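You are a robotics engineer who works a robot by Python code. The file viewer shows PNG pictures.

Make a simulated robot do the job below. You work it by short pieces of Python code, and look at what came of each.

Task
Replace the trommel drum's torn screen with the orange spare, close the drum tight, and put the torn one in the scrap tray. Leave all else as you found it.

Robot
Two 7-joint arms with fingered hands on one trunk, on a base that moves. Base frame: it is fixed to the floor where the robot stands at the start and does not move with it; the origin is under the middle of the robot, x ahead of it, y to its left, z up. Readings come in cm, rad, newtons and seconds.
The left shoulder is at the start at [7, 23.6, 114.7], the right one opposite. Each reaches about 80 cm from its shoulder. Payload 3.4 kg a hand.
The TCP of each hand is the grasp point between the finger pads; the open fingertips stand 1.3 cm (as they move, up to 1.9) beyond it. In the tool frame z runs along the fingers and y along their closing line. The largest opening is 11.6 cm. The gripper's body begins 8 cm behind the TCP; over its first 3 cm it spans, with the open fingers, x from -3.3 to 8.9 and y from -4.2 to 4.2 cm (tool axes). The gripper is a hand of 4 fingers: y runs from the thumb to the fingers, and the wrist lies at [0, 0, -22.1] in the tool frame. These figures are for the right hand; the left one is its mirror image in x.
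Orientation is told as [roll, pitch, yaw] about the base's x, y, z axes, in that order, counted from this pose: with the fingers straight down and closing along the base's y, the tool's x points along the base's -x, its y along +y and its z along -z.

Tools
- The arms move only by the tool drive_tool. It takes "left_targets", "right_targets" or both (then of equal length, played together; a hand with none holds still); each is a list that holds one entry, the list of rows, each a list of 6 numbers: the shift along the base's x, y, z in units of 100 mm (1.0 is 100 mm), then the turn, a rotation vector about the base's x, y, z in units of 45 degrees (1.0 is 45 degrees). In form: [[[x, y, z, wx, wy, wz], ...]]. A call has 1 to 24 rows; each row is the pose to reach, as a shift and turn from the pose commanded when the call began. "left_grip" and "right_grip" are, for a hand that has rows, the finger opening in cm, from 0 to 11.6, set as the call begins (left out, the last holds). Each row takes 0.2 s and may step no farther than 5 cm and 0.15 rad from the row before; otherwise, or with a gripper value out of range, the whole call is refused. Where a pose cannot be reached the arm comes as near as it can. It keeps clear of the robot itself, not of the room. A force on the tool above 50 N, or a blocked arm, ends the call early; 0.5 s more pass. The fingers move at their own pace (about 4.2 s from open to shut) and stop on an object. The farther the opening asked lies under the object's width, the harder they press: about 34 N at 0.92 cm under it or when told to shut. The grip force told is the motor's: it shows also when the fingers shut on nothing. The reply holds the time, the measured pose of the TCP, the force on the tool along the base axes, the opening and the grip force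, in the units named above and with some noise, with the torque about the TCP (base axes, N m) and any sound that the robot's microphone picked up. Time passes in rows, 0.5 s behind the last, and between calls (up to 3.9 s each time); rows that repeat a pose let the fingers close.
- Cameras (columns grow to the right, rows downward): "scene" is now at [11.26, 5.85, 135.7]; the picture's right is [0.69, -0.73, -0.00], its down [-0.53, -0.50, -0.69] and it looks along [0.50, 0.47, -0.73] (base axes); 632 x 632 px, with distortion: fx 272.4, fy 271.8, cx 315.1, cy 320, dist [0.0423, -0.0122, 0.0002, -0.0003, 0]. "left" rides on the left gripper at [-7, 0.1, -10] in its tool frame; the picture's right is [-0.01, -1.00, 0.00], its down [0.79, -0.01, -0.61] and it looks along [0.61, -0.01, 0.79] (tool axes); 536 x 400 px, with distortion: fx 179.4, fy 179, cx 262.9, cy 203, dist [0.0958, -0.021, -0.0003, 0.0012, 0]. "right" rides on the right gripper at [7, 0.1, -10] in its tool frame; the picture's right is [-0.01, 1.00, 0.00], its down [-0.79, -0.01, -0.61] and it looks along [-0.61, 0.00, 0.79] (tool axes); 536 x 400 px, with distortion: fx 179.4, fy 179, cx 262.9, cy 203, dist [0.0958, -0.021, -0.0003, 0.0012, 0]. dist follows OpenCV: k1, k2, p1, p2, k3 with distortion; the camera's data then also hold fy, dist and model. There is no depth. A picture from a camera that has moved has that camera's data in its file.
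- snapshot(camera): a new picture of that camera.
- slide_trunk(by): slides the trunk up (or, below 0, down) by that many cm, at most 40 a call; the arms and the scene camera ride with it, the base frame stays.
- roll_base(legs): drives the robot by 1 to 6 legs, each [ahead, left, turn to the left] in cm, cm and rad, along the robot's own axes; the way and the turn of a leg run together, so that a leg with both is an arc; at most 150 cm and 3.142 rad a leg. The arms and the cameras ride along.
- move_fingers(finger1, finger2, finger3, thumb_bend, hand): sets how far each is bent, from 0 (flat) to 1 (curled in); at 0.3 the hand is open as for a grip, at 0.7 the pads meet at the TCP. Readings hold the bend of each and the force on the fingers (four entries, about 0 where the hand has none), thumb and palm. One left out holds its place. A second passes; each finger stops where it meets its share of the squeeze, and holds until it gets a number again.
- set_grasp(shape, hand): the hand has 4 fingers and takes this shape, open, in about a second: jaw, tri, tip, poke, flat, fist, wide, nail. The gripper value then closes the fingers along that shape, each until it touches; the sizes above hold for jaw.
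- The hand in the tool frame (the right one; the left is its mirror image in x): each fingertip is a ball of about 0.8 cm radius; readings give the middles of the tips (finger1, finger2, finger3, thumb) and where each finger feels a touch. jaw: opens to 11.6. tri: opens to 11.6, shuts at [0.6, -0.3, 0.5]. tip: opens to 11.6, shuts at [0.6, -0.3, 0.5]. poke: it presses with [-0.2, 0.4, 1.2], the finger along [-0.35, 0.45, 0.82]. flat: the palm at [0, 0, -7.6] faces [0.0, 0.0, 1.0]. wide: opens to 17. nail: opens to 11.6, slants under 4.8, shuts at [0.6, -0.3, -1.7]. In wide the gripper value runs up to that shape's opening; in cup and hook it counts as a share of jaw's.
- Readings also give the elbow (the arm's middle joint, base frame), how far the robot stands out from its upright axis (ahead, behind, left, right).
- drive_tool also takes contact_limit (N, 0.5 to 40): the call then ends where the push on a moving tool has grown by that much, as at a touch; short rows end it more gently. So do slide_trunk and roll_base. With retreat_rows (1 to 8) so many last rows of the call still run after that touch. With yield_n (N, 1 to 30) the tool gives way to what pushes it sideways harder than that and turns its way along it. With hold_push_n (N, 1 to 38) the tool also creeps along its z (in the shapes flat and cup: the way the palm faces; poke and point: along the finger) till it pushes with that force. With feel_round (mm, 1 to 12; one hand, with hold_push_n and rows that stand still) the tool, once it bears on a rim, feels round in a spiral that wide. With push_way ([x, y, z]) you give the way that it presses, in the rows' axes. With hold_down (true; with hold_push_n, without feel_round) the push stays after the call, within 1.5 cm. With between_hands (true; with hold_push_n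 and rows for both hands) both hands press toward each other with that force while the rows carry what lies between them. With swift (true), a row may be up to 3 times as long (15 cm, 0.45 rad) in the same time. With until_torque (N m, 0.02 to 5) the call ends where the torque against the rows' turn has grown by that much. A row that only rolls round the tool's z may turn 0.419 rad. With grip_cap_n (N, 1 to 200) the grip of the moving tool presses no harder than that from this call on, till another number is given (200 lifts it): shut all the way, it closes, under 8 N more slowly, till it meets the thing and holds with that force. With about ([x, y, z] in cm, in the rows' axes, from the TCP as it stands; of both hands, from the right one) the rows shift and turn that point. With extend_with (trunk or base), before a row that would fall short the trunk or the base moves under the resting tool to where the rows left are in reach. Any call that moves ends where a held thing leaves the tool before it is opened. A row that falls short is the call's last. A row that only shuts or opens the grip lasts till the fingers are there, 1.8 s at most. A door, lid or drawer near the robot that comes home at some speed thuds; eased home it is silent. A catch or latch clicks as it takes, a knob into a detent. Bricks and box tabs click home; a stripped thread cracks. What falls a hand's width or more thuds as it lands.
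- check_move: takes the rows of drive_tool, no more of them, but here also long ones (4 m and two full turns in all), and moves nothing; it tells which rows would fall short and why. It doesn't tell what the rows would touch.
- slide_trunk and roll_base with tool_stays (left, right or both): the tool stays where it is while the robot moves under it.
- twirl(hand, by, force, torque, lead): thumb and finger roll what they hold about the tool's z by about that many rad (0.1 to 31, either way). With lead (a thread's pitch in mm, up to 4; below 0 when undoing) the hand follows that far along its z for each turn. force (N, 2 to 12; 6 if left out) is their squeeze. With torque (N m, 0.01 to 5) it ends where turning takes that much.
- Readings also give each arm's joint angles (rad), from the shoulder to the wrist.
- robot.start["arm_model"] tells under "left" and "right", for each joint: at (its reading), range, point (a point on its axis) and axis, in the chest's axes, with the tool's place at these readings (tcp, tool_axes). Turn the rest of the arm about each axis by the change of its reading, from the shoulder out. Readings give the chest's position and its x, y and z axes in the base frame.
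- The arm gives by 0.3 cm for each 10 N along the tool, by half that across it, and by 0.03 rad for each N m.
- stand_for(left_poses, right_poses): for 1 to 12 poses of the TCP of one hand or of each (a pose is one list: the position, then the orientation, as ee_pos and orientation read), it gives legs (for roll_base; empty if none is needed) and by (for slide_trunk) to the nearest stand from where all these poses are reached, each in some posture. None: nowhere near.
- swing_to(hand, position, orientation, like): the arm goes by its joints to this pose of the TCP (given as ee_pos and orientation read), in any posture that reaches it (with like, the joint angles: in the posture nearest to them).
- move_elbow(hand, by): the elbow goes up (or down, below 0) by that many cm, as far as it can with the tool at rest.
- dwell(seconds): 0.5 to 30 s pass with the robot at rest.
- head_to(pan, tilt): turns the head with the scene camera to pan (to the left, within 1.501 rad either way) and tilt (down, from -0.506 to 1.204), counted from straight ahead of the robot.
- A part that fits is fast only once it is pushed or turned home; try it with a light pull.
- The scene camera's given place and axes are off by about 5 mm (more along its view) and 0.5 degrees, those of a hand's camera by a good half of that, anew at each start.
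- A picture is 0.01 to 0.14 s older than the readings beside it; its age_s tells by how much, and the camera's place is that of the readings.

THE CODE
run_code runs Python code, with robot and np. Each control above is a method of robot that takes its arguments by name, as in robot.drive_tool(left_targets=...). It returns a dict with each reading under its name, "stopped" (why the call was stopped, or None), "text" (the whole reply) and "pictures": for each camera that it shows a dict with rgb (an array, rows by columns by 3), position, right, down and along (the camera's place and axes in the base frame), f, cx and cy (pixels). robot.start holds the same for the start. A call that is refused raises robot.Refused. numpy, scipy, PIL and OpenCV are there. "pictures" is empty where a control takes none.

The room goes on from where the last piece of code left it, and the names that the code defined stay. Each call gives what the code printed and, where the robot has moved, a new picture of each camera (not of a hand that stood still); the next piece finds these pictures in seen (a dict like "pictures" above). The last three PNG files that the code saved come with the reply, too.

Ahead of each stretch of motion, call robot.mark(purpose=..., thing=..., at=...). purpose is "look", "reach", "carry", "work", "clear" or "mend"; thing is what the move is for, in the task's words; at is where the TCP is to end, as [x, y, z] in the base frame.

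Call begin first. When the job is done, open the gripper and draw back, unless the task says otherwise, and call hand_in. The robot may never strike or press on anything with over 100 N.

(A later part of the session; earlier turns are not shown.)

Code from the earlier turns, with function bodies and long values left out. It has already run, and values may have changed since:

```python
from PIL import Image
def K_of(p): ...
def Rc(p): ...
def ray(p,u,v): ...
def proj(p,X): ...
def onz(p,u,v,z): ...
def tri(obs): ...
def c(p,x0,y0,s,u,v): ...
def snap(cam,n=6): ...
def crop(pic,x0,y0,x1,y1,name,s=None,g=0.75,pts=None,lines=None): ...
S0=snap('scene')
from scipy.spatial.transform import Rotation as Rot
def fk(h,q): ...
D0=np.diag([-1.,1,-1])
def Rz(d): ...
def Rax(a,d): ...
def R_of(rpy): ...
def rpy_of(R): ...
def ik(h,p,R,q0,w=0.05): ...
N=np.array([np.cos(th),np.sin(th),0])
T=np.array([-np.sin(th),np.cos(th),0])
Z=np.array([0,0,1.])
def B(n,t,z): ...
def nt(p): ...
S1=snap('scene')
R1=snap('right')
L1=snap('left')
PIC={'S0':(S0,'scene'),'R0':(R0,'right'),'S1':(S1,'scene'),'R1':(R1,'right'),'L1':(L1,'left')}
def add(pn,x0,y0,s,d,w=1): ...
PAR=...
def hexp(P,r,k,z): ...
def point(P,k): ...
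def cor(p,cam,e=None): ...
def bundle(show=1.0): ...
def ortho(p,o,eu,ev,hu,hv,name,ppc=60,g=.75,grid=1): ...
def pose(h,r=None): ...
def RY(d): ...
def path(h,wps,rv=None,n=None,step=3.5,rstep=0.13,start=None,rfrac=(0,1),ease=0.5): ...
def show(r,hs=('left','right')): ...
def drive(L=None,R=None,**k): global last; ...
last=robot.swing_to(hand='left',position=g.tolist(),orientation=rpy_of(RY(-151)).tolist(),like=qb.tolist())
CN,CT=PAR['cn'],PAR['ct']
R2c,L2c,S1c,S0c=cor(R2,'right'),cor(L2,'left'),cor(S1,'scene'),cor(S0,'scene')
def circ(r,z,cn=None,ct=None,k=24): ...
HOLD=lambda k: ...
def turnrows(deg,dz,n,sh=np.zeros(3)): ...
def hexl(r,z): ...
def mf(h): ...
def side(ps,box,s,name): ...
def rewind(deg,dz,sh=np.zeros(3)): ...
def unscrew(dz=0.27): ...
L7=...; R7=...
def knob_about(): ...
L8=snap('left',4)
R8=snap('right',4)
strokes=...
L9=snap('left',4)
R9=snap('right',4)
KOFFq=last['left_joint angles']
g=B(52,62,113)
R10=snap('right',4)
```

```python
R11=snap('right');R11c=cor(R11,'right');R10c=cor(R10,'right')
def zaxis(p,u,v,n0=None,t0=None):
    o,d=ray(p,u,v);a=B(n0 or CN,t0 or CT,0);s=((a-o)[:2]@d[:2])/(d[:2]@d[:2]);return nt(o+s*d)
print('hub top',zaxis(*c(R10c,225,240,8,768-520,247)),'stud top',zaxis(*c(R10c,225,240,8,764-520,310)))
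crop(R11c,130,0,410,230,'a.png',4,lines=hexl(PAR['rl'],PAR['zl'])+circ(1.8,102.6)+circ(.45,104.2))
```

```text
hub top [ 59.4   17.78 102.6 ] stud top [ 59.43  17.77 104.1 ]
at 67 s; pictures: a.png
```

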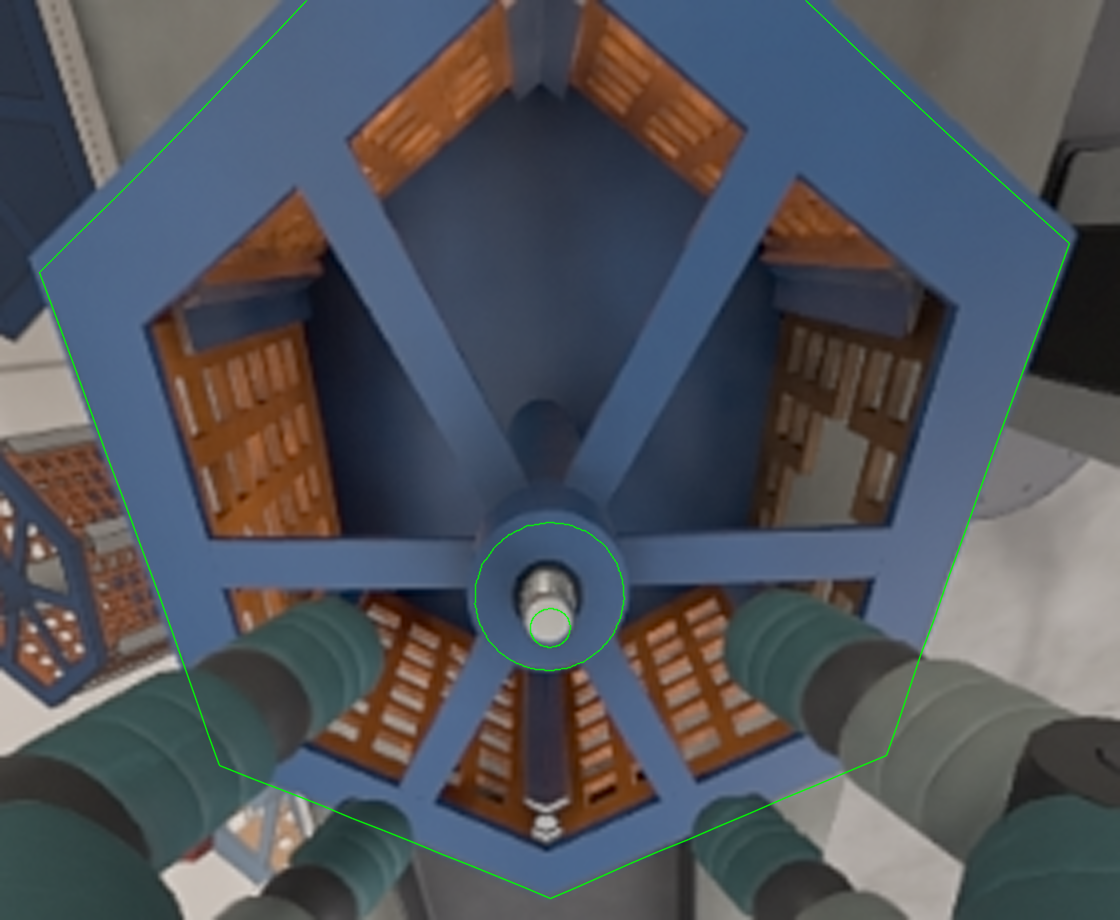

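```python
print('edge',nt(onz(S1c,450,447,82.5)),'seam',nt(onz(S1c,548,446,82.5)))
g=B(CN+0.03,CT-0.08,102.05)
robot.mark(purpose='reach',thing='drum lid',at=g.tolist())
drive(R=path('right',[g],n=6))
R12=snap('right',4)
if abs(last['right_force'][2])<2:
    drive(R=HOLD(3),right_grip=0.0,grip_cap_n=18);print(mf('right'),last['right_fingertips'],last.get('right_touch'))
    LID0=pose('right');R13=snap('right',4)
    if last['right_finger_gap']>1.2:
        robot.mark(purpose='carry',thing='drum lid',at=B(55.5,-11,85.7).tolist())
        rows=turnrows(0,2.0,4);drive(R=rows+[rows[-1]],contact_limit=10);print(mf('right'))
        R14=snap('right',4);side([R13,R14],(90,0,450,280),2,'a.png')
```

```text
edge [39.22 -8.07 82.5 ] seam [ 39.3  -26.83  82.5 ]
t 68.6 stopped: None ["right joints allow a turn about the tool's z of: [5.236, -1.047]"]
right p [ 59.21  17.93 102.08] yaw 89.2 zax [-0.002, -0.001, -1.0] F [ 0.66 -0.54 -1.1 ] Tq [ 0.01 -0.03 -0.02] gap 5.05 grip 0.2 ff [0.0, 0.1, 0.0, 0.0, 0.1, 0.1] q [1.614, 0.302, -1.508, 1.653, 1.62, -1.642, -1.787] el [ 49.27 -10.83 122.12]
t 72.2 stopped: None ["right joints allow a turn about the tool's z of: [4.712, -1.047]"]
right p [ 59.23  17.9  102.04] yaw 89.2 zax [-0.002, -0.001, -1.0] F [-0.5   1.02 -0.6 ] Tq [-0.03 -0.02 -0.03] gap 1.53 grip 12.9 ff [12.0, 11.6, 11.1, 0.1, 10.3, 0.0] q [1.614, 0.305, -1.508, 1.656, 1.618, -1.641, -1.787] el [ 49.27 -10.83 122.12]
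[-0.45  0.05  0.15] [[1.93, 1.57, 0.49], [-1.9, 1.4, 0.35], [-1.94, -1.32, 0.38], [1.96, -1.55, 0.39]] [[1.52, 1.22, 0.51], [-1.52, 1.04, 0.37], [-1.52, -1.0, 0.43], [1.43, -1.09, 0.46]]
t 73.8 stopped: None ["right joints allow a turn about the tool's z of: [4.887, -1.047]"]
right p [ 59.44  17.83 104.27] yaw 89.3 zax [-0.003, 0.001, -1.0] F [-2.1  2.2 -2.4] Tq [ 0.02  0.06 -0.01] gap 1.59 grip 17.5 ff [18.1, 18.3, 16.5, 0.1, 16.5, 0.0] q [1.644, 0.3, -1.473, 1.637, 1.651, -1.682, -1.796] el [ 49.21 -10.97 122.8 ]
[-2.1  2.2 -2.4]
at 74 s; pictures: scene, right, a.png
```

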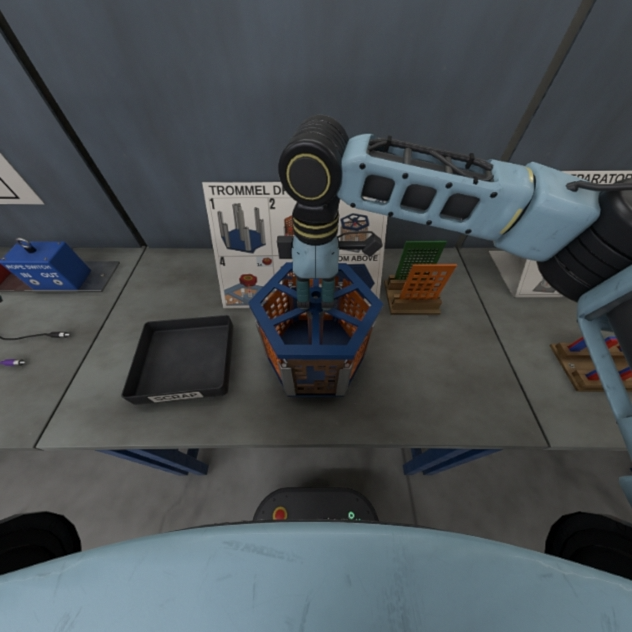

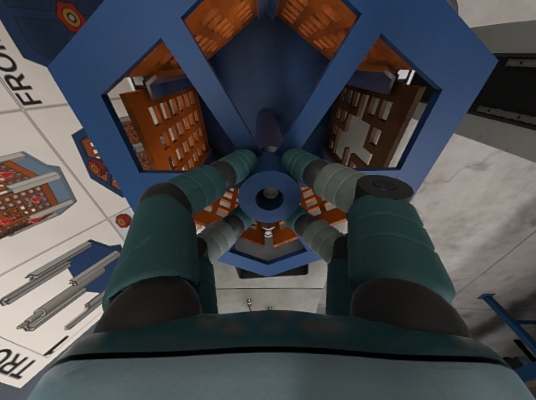

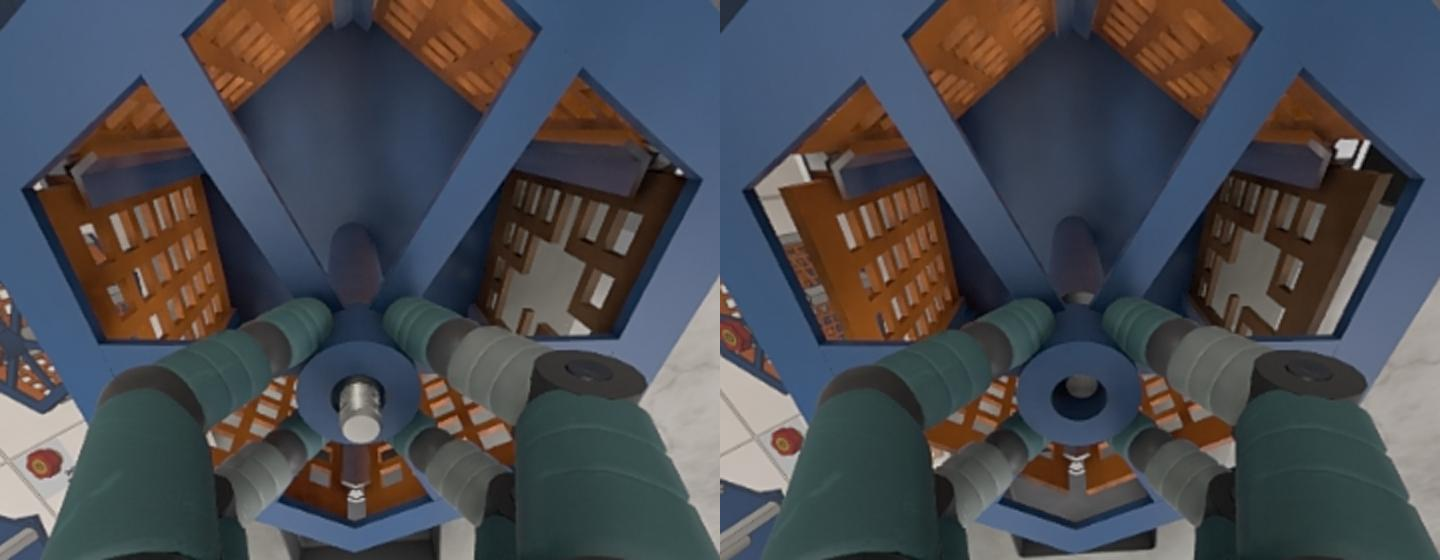

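```python
CMD={h:list(pose(h)) for h in('left','right')};HIST={'left':[],'right':[]}
CMD['right']=[(pose('right')[0]+LID0[0]+Z*2+B(59.35,17.85,109.9)+B(.03,-.15,-5.85))/3,RY(89.25)]
def drive(L=None,R=None,**k):
    global last
    if L is not None:k['left_targets']=[L]
    if R is not None:k['right_targets']=[R]
    last=robot.drive_tool(**k);show(last,[h for h,x in(('left',L),('right',R)) if x is not None])
    for h,x in(('left',L),('right',R)):
        if x is None:continue
        if last['stopped'] or any(a in k for a in('hold_push_n','yield_n','about')): CMD[h]=list(pose(h));print('  cmd reset')
        else:
            e=np.array(x[-1]);CMD[h]=[CMD[h][0]+e[:3]*10,Rot.from_rotvec(e[3:]*np.pi/4).as_matrix()@CMD[h][1]]
            d=nt(pose(h)[0]-CMD[h][0]);HIST[h].append(d);print('  cmd',nt(CMD[h][0]),'meas-cmd',d,'meanF',mf(h))
    return last
def pth(h,wps,**k): return path(h,wps,start=tuple(CMD[h]),**k)
p=CMD['right'][0];print(nt(p))
drive(R=pth('right',[p+Z*3,p+Z*5.5-T*1,B(58,5,110.5),B(55.5,-9,105),B(55,-11,97),B(55,-11,87.5)],n=20))
if last['stopped'] is None:
    drive(R=turnrows(0,-3,12),contact_limit=3.0)
```

```text
[ 59.35  17.81 104.12]
t 79.4 stopped: None ["right joints allow a turn about the tool's z of: [5.236, -0.698]"]
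right p [ 55.05 -10.94  87.52] yaw 89.2 zax [-0.002, 0.001, -1.0] F [ 0.28 -0.41 -3.9 ] Tq [ 0.02 -0.01 -0.06] gap 1.59 grip 18.2 ff [18.8, 17.3, 17.4, 0.0, 17.3, 0.0] q [1.295, 1.258, -1.625, 2.063, 1.342, -1.332, -2.307] el [ 32.64 -30.41 117.4 ]
  cmd [ 55.  -11.   87.5] meas-cmd [0.05 0.06 0.02] meanF [ 0.28 -0.41 -3.9 ]
t 82.5 stopped: stopped in row 12 (right hand): the force on the tool changed by as much as was asked; the commanded pose now lies on the row's line, as far along as the tool got ["right joints allow a turn about the tool's z of: [5.236, -0.698]", "stopped in row 12 (right hand): the force on the tool changed by as much as was asked; the commanded pose now lies on the row's line, as far along as the tool got"]
right p [ 54.99 -11.01  84.92] yaw 89.2 zax [-0.002, -0.001, -1.0] F [-1.13  0.39 -3.6 ] Tq [-0.01  0.01 -0.01] gap 1.67 grip 17.7 ff [18.9, 17.1, 18.2, 0.0, 16.4, 0.1] q [1.244, 1.232, -1.648, 2.028, 1.295, -1.278, -2.3] el [ 32.94 -30.29 116.73]
  cmd reset
at 82 s; pictures: scene, right
```

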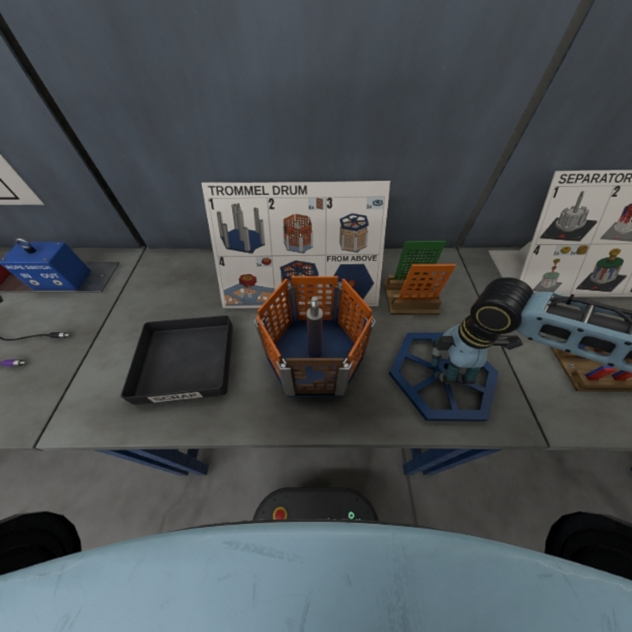

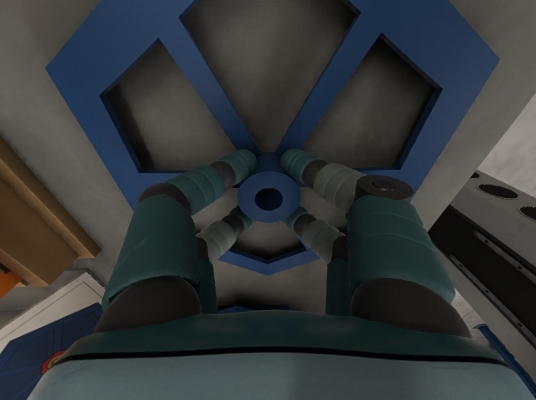

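```python
rows=turnrows(0,-0.2,1);drive(R=rows*3)
if mf('right')[2]>-2.2:
    LIDB=[CMD['right'][0].copy(),CMD['right'][1].copy()];R15=snap('right',3)
    robot.mark(purpose='clear',thing='drum lid',at=(LIDB[0]+Z*8).tolist())
    drive(R=HOLD(1),right_grip=4.0);R16=snap('right',3)
    side([R15,R16],(90,0,450,280),2,'b.png')
S3=snap('scene');crop(S3,250,270,380,405,'a.png',8)
```

```text
t 83.7 stopped: None ["right joints allow a turn about the tool's z of: [5.236, -0.698]"]
right p [ 55.02 -10.99  84.89] yaw 89.2 zax [-0.002, -0.001, -1.0] F [ 0.4  -1.62  0.9 ] Tq [-0.07  0.02  0.01] gap 1.67 grip 17.6 ff [19.3, 17.7, 18.4, 0.0, 17.4, 0.0] q [1.243, 1.23, -1.646, 2.025, 1.293, -1.276, -2.3] el [ 33.26 -30.66 116.37]
  cmd [ 54.99 -11.01  84.72] meas-cmd [0.03 0.02 0.17] meanF [-0.56 -0.93  0.63]
t 85.8 stopped: None ["right joints allow a turn about the tool's z of: [5.236, -0.698]"]
right p [ 54.93 -10.83  84.87] yaw 89.2 zax [-0.002, -0.001, -1.0] F [ 0.09 -0.35  0.7 ] Tq [ 0.01 -0.04 -0.03] gap 4.0 grip 0.0 ff [0.0, 0.0, 0.0, 0.0, 0.0, 0.1] q [1.241, 1.23, -1.646, 2.025, 1.293, -1.276, -2.3] el [ 33.26 -30.66 116.37]
  cmd [ 54.99 -11.01  84.72] meas-cmd [-0.06  0.18  0.15] meanF [ 0.2   0.15 -0.41]
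at 86 s; pictures: scene, right, b.png, a.png
```

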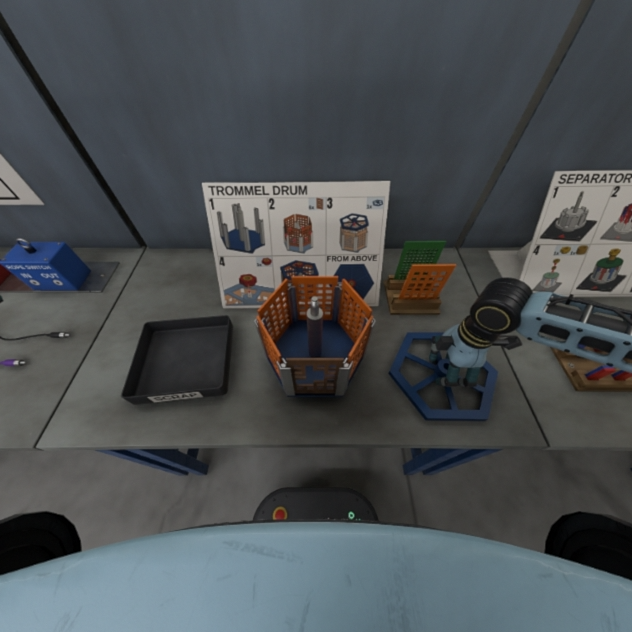

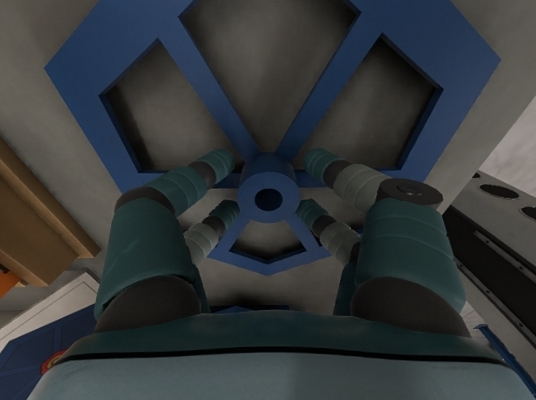

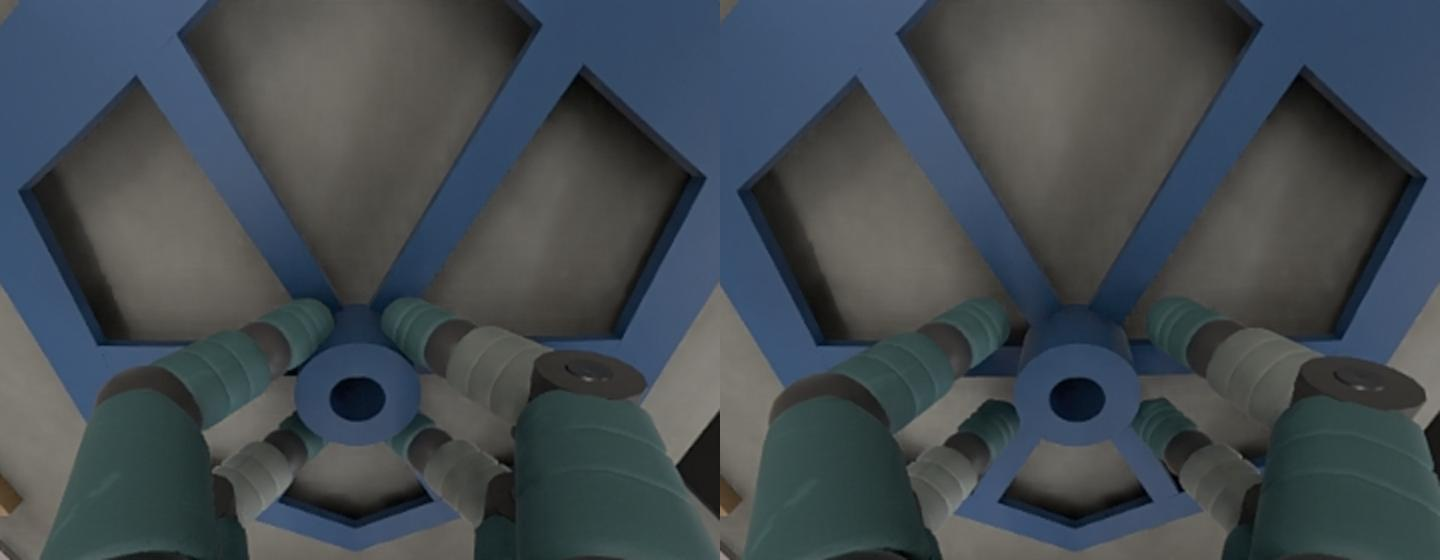

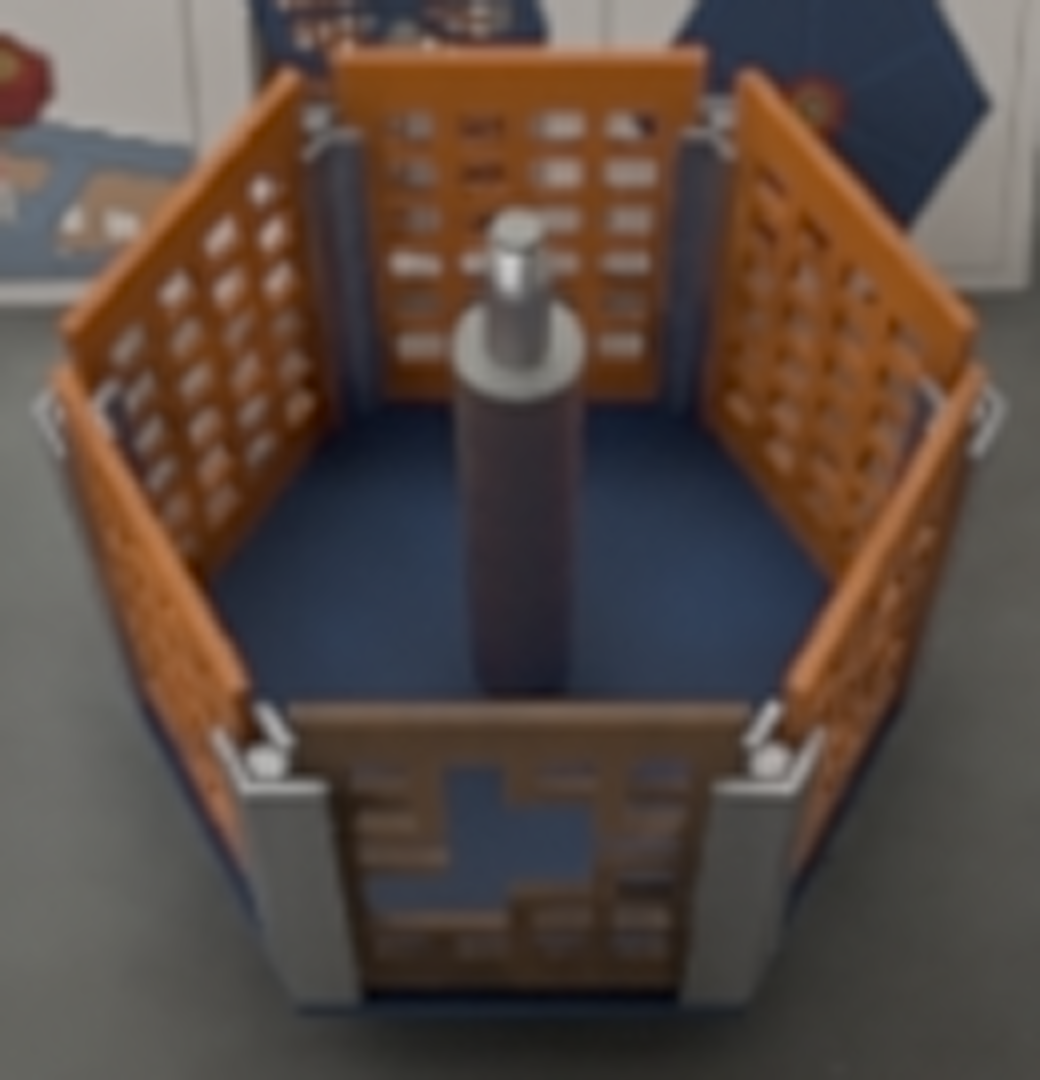

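```python
PIC.update(S3=(S3,'scene'),R11=(R11,'right'))
add('S3',250,270,8,{('scr',0,1):(333,57),('scr',0,-1):(703,57),('scr',3,1):(750,712),('scr',3,-1):(288,712),('scr',1,-1):(294,72),('scr',1,1):(66,326),('scr',2,-1):(62,372),('scr',2,1):(240,695),('scr',4,-1):(795,695),('scr',4,1):(975,370),('scr',5,-1):(970,326),('scr',5,1):(744,72),('stud',):(517,228),('pt',2):(243,794),('pt',3):(797,794),('pt',4):(1006,408),('pt',1):(33,408),('pb',2):(297,1003),('pb',3):(748,1003)})
add('R11',130,0,4,{('lid',5):(29,261),('lid',3):(1078,233),('stud',):(548,621)})
PAR.update(ap=9.5,zt=100.,zst=104.1)
bundle()
SN=PAR['cn']-PAR['ap'];ST=PAR['ct']-PAR['ap']*np.radians(PAR['yaw']);print(SN,ST)
robot.mark(purpose='reach',thing='torn screen',at=B(SN,ST,PAR['zt']-0.8).tolist())
p=CMD['right'][0]
drive(R=pth('right',[p+Z*5,B(54,-8,100),B(51.5,3,106),B(SN,ST,104.5)],n=16),right_grip=3.0)
R17=snap('right');crop(R17,60,0,420,260,'a.png',3)
```

```text
scene [ 0.18 -0.17  0.13] [-0.09  0.11  0.39]
right [-0.22  0.01  0.58] [ 0.15 -0.4   0.26]
left [-0.34  0.34 -0.4 ] [0.01 0.29 0.03]
cn=59.38±0.02, ct=17.73±0.02, yaw=-0.74±0.08, rl=12.06±0.02, zl=100.40±0.15, zs=98.99±0.16, zk=104.95±0.15, rp=11.76±0.03, zb=84.78±0.16, zp=97.48±0.15, fw=1.68±0.03, sn=73.90±0.08, st=-9.09±0.05, sz=97.94±0.18, sw=9.62±0.04, syaw=-1.22±0.42, rn=72.09±0.13, rt=-2.56±0.07, rz=82.07±0.24, ap=9.51±0.04, zt=99.73±0.16, zst=104.08±0.17
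rms 0.38621169722054227
('S0', ('lid', 5)) [ 1.18 -0.87]
('R1', ('pt', 3)) [ 0.46 -1.13]
('R1', ('pt', 2)) [-1.2  -1.05]
('R1', ('ft', 2, 1)) [-0.05 -1.01]
49.871695644648284 17.854770263681303
t 89.6 stopped: None ["right joints allow a turn about the tool's z of: [4.538, -1.396]"]
right p [ 50.01  17.99 104.33] yaw 89.6 zax [-0.001, -0.001, -1.0] F [ 0.69 -0.13 -0.4 ] Tq [-0.01 -0.02 -0.01] gap 3.11 grip 0.0 ff [0.0, 0.0, 0.1, 0.0, 0.0, 0.1] q [1.637, 0.349, -1.436, 1.99, 1.689, -1.688, -1.496] el [ 48.89 -12.26 122.84]
  cmd [ 49.87  17.85 104.5 ] meas-cmd [ 0.14  0.13 -0.17] meanF [ 0.69 -0.13 -0.4 ]
at 90 s; pictures: scene, right, a.png
```

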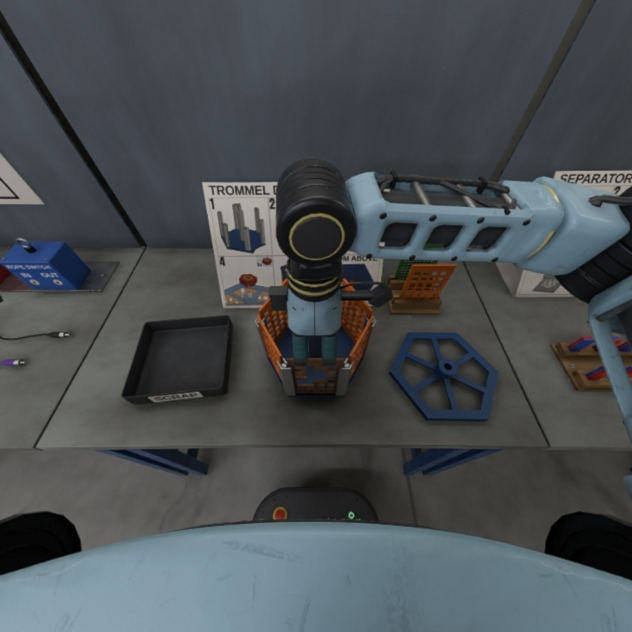

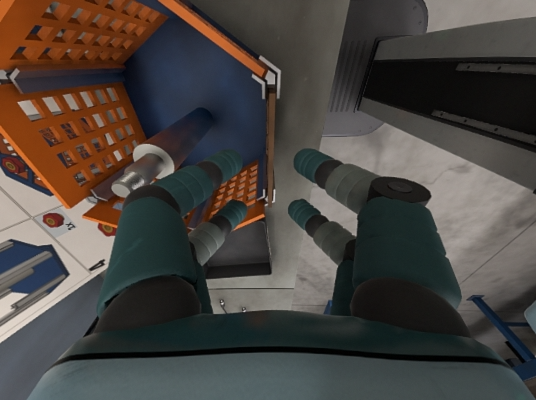

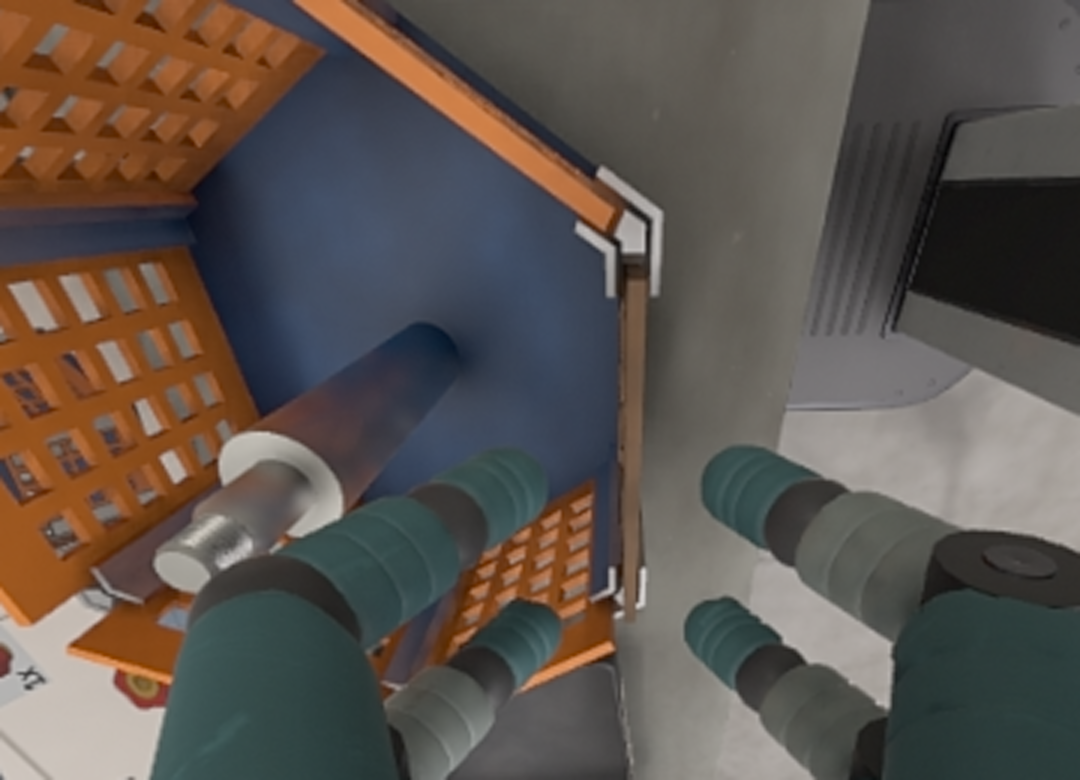

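```python
R17c=cor(R17,'right');p,R=pose('right');print(nt(p),nt(R17c['position']))
a=ortho(R17c,B(SN,ST,PAR['zp']),-T,-N,7,2.5,None,80);b=ortho(R17c,B(SN,ST,PAR['zt']),-T,-N,7,2.5,None,80)
cc=ortho(R17c,B(SN,ST,p[2]-0.45),-T,-N,7,3.5,None,80)
Image.fromarray(np.vstack([a,b,cc])).save('a.png');print(last['right_fingertips'])
```

```text
[ 50.01  17.99 104.33] [ 50.26  11.26 114.  ]
[[1.95, 2.34, 0.5], [-1.81, 2.2, 0.35], [-1.87, -2.33, 0.38], [1.85, -2.31, 0.48]]
at 90 s; pictures: a.png
```

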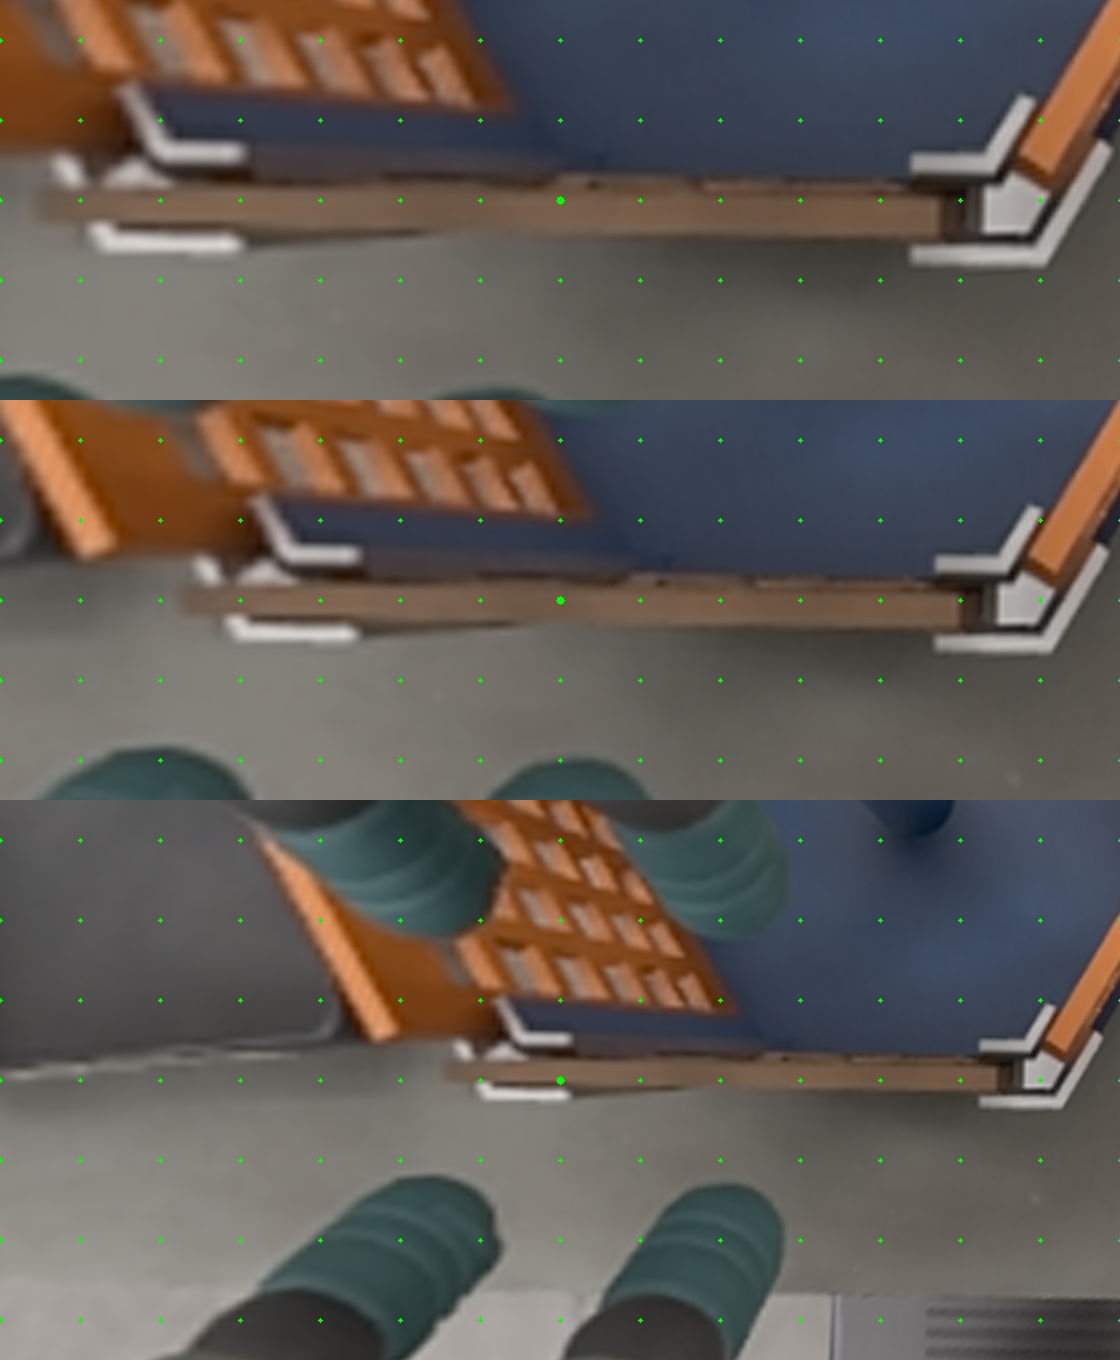

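```python
g=B(SN-0.27,ST-0.2,99.05)
drive(R=pth('right',[g],n=5))
R18=snap('right',4)
if last['stopped'] is None and abs(last['right_force'][2])<2:
    drive(R=HOLD(3),right_grip=0.0,grip_cap_n=18);print(last['right_fingertips'],last.get('right_touch'))
    SLOT=[CMD['right'][0].copy(),CMD['right'][1].copy()];R19=snap('right',4);S19=snap('scene',4)
    robot.mark(purpose='work',thing='torn screen',at=(g+Z*14).tolist())
    rows=turnrows(0,2.0,4);drive(R=rows,contact_limit=10)
    if last['stopped'] is None:
        drive(R=pth('right',[g+Z*13.8],n=10))
    R20=snap('right');S20=snap('scene')
    side([R18,R19,R20],(220,40,320,270),4,'a.png');side([S19,S20],(270,290,360,400),6,'b.png')
```

```text
t 92.2 stopped: None ["right joints allow a turn about the tool's z of: [4.363, -1.396]"]
right p [49.61 17.65 98.94] yaw 89.6 zax [-0.001, 0.001, -1.0] F [-0.32 -0.63 -0.7 ] Tq [-0.03  0.02  0.05] gap 3.11 grip 0.0 ff [0.0, 0.0, 0.1, 0.0, 0.0, 0.1] q [1.545, 0.37, -1.532, 2.032, 1.56, -1.607, -1.487] el [ 48.94 -12.91 120.07]
  cmd [49.6  17.65 99.05] meas-cmd [ 0.01 -0.   -0.11] meanF [-0.32 -0.63 -0.7 ]
t 95.0 stopped: None ["right joints allow a turn about the tool's z of: [4.363, -1.396]"]
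right p [49.63 17.67 98.92] yaw 89.7 zax [-0.001, 0.001, -1.0] F [ 0.75 -0.89 -0.3 ] Tq [ 0.01 -0.01  0.02] gap 0.07 grip 17.5 ff [16.6, 15.4, 15.0, 0.0, 17.4, 0.0] q [1.545, 0.368, -1.532, 2.032, 1.56, -1.607, -1.489] el [ 48.94 -12.91 120.07]
  cmd [49.6  17.65 99.05] meas-cmd [ 0.02  0.01 -0.13] meanF [0.09 0.07 0.13]
[[1.93, 0.72, 0.4], [-1.95, 0.74, 0.42], [-1.9, -0.71, 0.4], [1.9, -0.68, 0.38]] [[1.86, 0.19, 0.29], [-1.84, 0.18, 0.39], [-1.91, -0.16, 0.42], [1.96, -0.14, 0.42]]
t 96.5 stopped: None ["right joints allow a turn about the tool's z of: [4.538, -1.396]"]
right p [ 49.66  17.68 101.12] yaw 89.7 zax [-0.001, 0.001, -1.0] F [ 0.72 -0.67 -0.7 ] Tq [-0.01 -0.03  0.11] gap 0.04 grip 18.1 ff [16.0, 16.0, 14.9, 0.0, 17.8, 0.0] q [1.574, 0.368, -1.489, 2.032, 1.607, -1.642, -1.484] el [ 48.98 -12.84 121.  ]
  cmd [ 49.6   17.65 101.05] meas-cmd [0.06 0.02 0.07] meanF [ 0.72 -0.67 -0.7 ]
t 99.1 stopped: None ["right joints allow a turn about the tool's z of: [5.061, -1.396]"]
right p [ 49.52  17.8  112.91] yaw 89.7 zax [-0.001, 0.001, -1.0] F [-0.28  0.1   0.1 ] Tq [-0.01 -0.01  0.  ] gap 0.04 grip 17.7 ff [17.1, 15.6, 15.3, 0.1, 17.5, 0.0] q [1.812, 0.333, -1.333, 1.906, 1.894, -1.784, -1.513] el [ 48.28 -11.88 127.61]
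  cmd [ 49.6   17.65 112.85] meas-cmd [-0.08  0.14  0.06] meanF [-0.28  0.1   0.1 ]
at 99 s; pictures: scene, right, a.png, b.png
```

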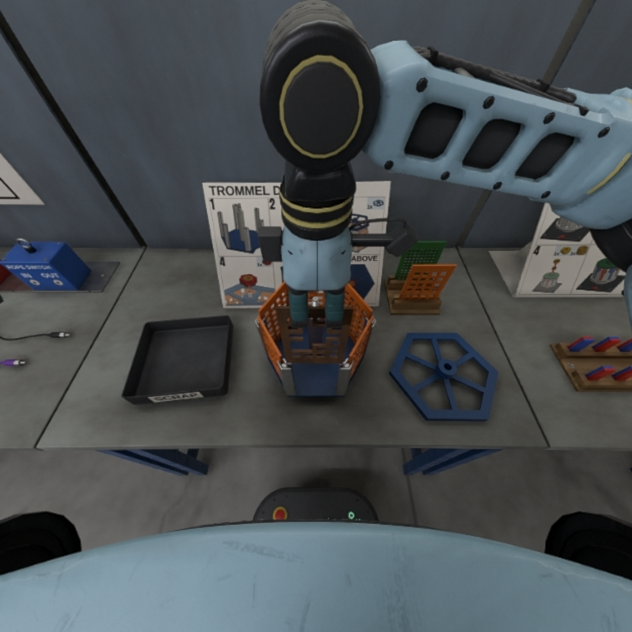

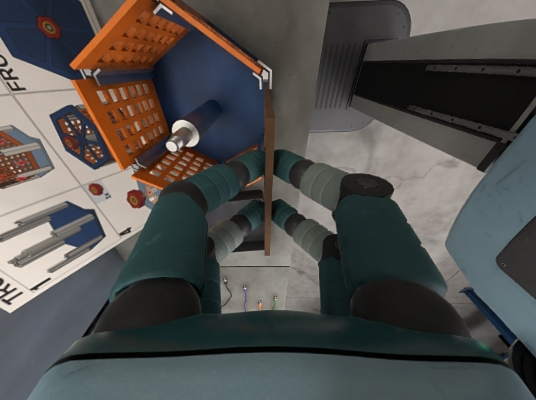

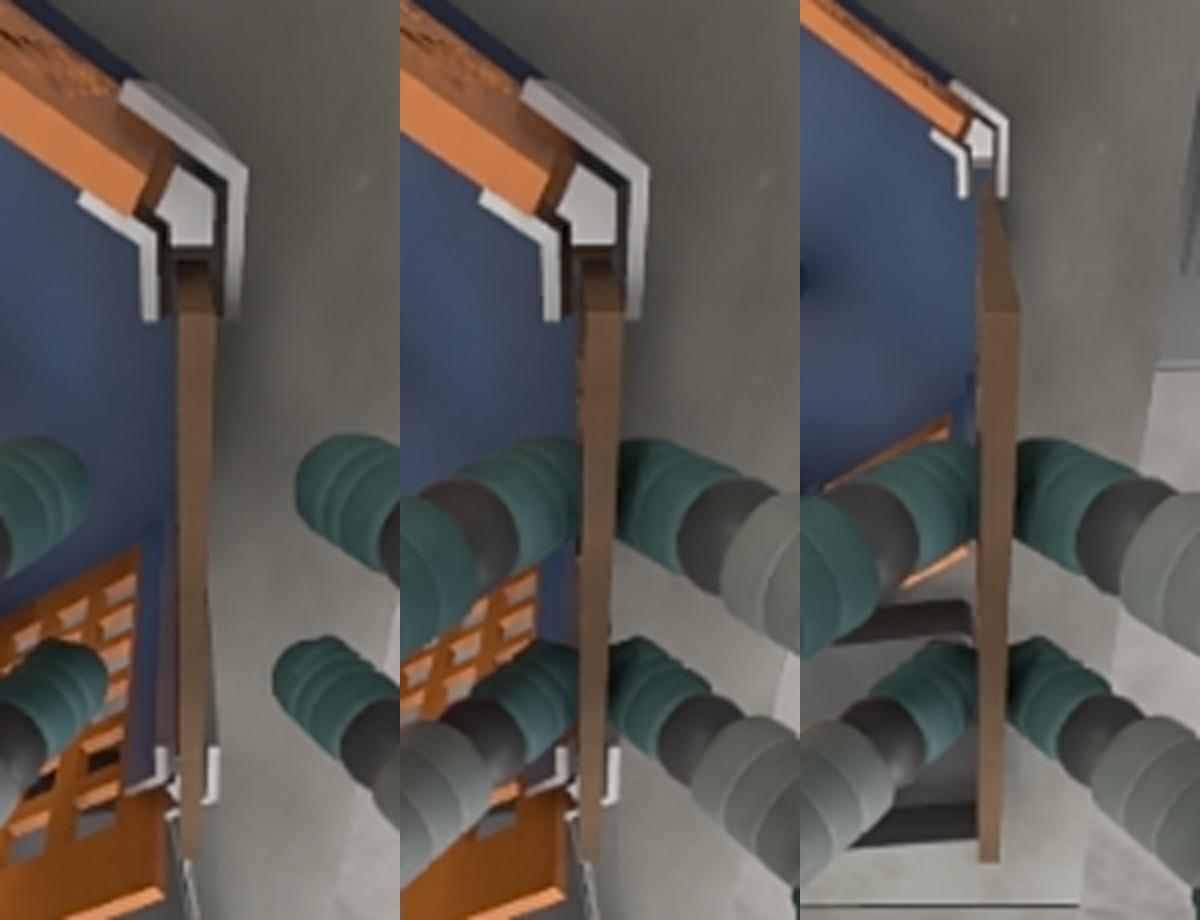

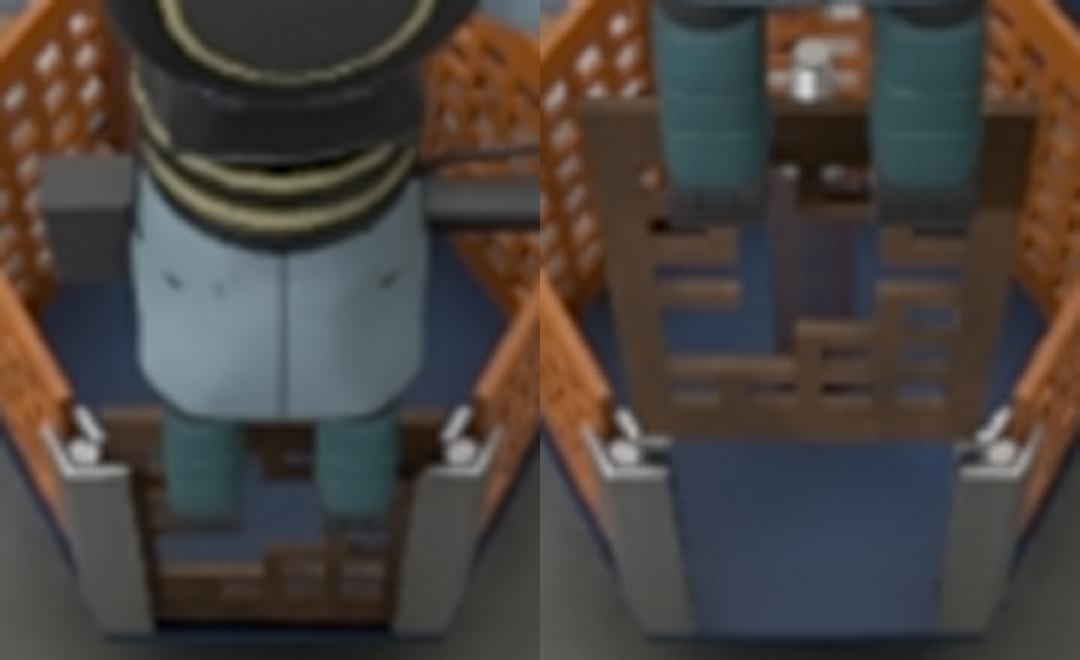

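```python
S0c,S1c,R1c,L1c=cor(S0,'scene'),cor(S1,'scene'),cor(R1,'right'),cor(L1,'left')
TR={}
for nm,ob in {'rimFL':[c(S1c,110,305,7,84,640),c(R1c,320,105,7,916,122),c(L1c,220,0,6,163,606),c(S0c,175,250,9,92,416)],
 'rimFR':[c(S1c,110,305,7,785,573),c(R1c,320,105,7,170,228),c(L1c,220,0,6,817,523),c(S0c,175,250,9,675,572)],
 'rimBL':[c(S1c,110,305,7,250,124),c(S0c,175,250,9,430,86)],
 'botFR':[c(S1c,110,305,7,820,622),c(R1c,320,105,7,127,190),c(S0c,175,250,9,697,660)],
 'floorBL':[c(S1c,110,305,7,305,188),c(S0c,175,250,9,455,175)]}.items():
    X,e=tri(ob);TR[nm]=X;print(nm,nt(X),e)
TR['rimBR']=onz(*c(R1c,320,105,7,92,703),86.3);print(nt(TR['rimBR']))
def lay(head,tilt,bot):
    R=Rz(19+head)@Rax([0,1,0],-tilt)@Rz(90)@D0
    return B(*bot)-R[:,2]*14.2,R
def row_to(h,p,R): return [*((p-CMD[h][0])/10),*(Rot.from_matrix(R@CMD[h][1].T).as_rotvec()/(np.pi/4))]
ch=np.array(last['chest position']);CA=np.array(last['chest axes'])
for head,tilt,bot in [(10,60,(66.5,47,83.2)),(15,60,(66,48,83.2)),(15,50,(66,48,83.2)),(15,66,(66,48,83.2)),(20,62,(65.5,50,83.2))]:
    p,R=lay(head,tilt,bot)
    print(head,tilt,nt(p),'wrist',nt(p-22.1*R[:,2]),robot.check_move(right_targets=[pth('right',[B(49,22,115),B(52,40,107),p],rv=R,n=20)])['text'].split('\n')[0])
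    q,e,el=ik('right',CA@(p-ch),CA@R,np.array(last['right_joint angles']),w=.02);print('   ',q,round(e,2),nt(ch+CA.T@el))
```

```text
rimFL [49.16 56.6  86.43] [0.16, 0.21, 0.17, 0.16]
rimFR [50.83 37.24 86.23] [0.05, 0.09, 0.03, 0.09]
rimBL [67.63 58.27 86.25] [0.12, 0.12]
botFR [50.66 37.05 82.77] [0.03, 0.04, 0.05]
floorBL [67.2  57.91 82.88] [0.11, 0.11]
[69.07 38.85 86.3 ]
10 60 [54.39 44.86 90.3 ] wrist [ 35.54  41.54 101.35] right hand would fall short: row 11, 12, 13, 14, 15, 16, 17, 18, 19, 20 (row 11: the arm would meet the robot's body; short by 1.6 cm and 0.035 rad; no clear posture reaches the last pose from here; it does with the base 0.0 cm ahead and 10.0 to the left; it does with the tool turned by [-0.017, 0.419, 0.314] rad about the base axes; with extend_with the robot looks for a place from which the rows are in reach)
    [ 0.58 -0.4  -1.57  1.29 -0.46 -1.46 -1.72] 2.62 [ 35.67   7.81 100.62]
15 60 [54.12 44.82 90.3 ] wrist [ 35.63  39.86 101.35] right hand would fall short: row 11, 12, 13, 14, 15, 16, 17, 18, 19, 20 (row 11: the arm would meet the robot's body; short by 0.4 cm and 0.017 rad; no clear posture reaches the last pose from here; it does with the base 0.0 cm ahead and 10.0 to the left; it does with the tool turned by [-0.052, 0.419, 0.314] rad about the base axes; with extend_with the robot looks for a place from which the rows are in reach)
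    [ 0.58 -0.4  -1.57  1.29 -0.44 -1.42 -1.76] 1.27 [ 35.73   7.81 100.65]
15 50 [55.49 45.18 92.33] wrist [ 39.14  40.8  106.53] right hand would fall short: row 12, 13, 14, 15, 16, 17, 18, 19, 20 (row 12: the arm would meet the robot's body; short by 1.0 cm and 0.017 rad; no clear posture reaches the last pose from here; it does with the base 0.0 cm ahead and 10.0 to the left; it does with the tool turned by [0.14, 0.087, 0.209] rad about the base axes; with extend_with the robot looks for a place from which the rows are in reach)
    [ 0.85 -0.4  -1.57  1.34 -0.01 -1.49 -1.75] 2.13 [ 40.61   7.75 104.87]
15 66 [53.47 44.64 88.98] wrist [33.97 39.42 97.96] right hand would fall short: row 11, 12, 13, 14, 15, 16, 17, 18, 19, 20 (row 11: the arm would meet the robot's body; short by 1.1 cm and 0.035 rad; no clear posture reaches the last pose from here; it does with the base 0.0 cm ahead and 10.0 to the left; it does with the tool turned by [-0.087, 0.384, 0.332] rad about the base axes; with extend_with the robot looks for a place from which the rows are in reach)
    [ 0.45 -0.4  -1.57  1.22 -0.68 -1.34 -1.72] 0.9 [33.05  7.84 99.14]
20 62 [53.72 45.71 89.87] wrist [ 35.38  39.04 100.24] right hand would fall short: row 12, 13, 14, 15, 16, 17, 18, 19, 20 (row 12: the arm would meet the robot's body; short by 1.0 cm and 0.035 rad; no clear posture reaches the last pose from here; it does with the base 0.0 cm ahead and 10.0 to the left; it does with the tool turned by [-0.105, 0.401, 0.332] rad about the base axes; with extend_with the robot looks for a place from which the rows are in reach)
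    [ 0.54 -0.4  -1.57  1.26 -0.5  -1.32 -1.79] 0.59 [ 35.03   7.82 100.21]
at 99 s; pictures: scene
```

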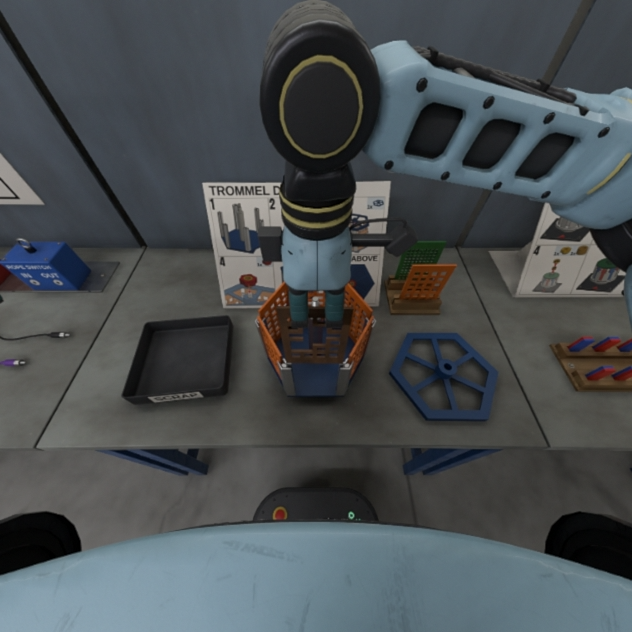

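```python
ch2=ch+T*13
for h,p,R,q0 in [('right',B(74,-9,97.3),RY(89),[1.6,.5,-1.6,1,1.6,-1.5,-2.6]),('right',B(74,-9,104),RY(89),[1.6,.5,-1.6,1,1.6,-1.5,-2.6]),('right',B(55,-11,84.8),RY(89),[1.24,1.23,-1.6,2,1.3,-1.3,-2.3]),('right',B(49.6,17.6,115),RY(89),last['right_joint angles']),('left',B(CN,CT,108),RY(149),KOFFq),('left',B(CN,CT,105),RY(-151),[1.8,.3,-1.6,1.6,-1.3,1.5,-2.8]),('right',*lay(12,62,(66.5,47.5,83.2)),last['right_joint angles'])]:
    q,e,el=ik(h,CA@(p-ch2),CA@R,np.array(q0),w=.02);print(h,nt(p),q,round(e,2),nt(ch2+CA.T@el))
```

```text
right [74.  -9.  97.3] [ 1.54  0.79 -1.56  0.92  1.56 -1.55 -3.  ] 0.0 [ 43.53  -9.96 120.14]
right [ 74.  -9. 104.] [ 1.67  0.78 -1.56  0.91  1.58 -1.67 -3.  ] 0.09 [ 43.61  -9.74 122.93]
right [ 55.  -11.   84.8] [ 0.85  1.43 -1.22  1.82  1.38 -1.24 -2.74] 0.0 [ 27.51 -19.15 117.31]
right [ 49.6  17.6 115. ] [ 2.15  0.83 -1.6   2.12  2.11 -1.69 -1.81] 0.0 [ 39.58 -10.73 131.94]
left [ 59.35  17.78 108.  ] [ 1.94 -0.22 -1.73  1.06 -1.14  1.54  2.28] 0.0 [ 47.4   45.83 129.75]
left [ 59.35  17.78 105.  ] [ 1.79 -0.2  -1.63  1.09 -1.33  1.58 -2.91] 0.0 [ 48.55  46.28 126.32]
right [54.24 44.89 89.87] [ 0.78 -0.03 -1.74  1.77 -0.32 -1.64 -1.58] 0.0 [ 41.21  10.96 101.  ]
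at 99 s; pictures: none, as the robot has not moved
```

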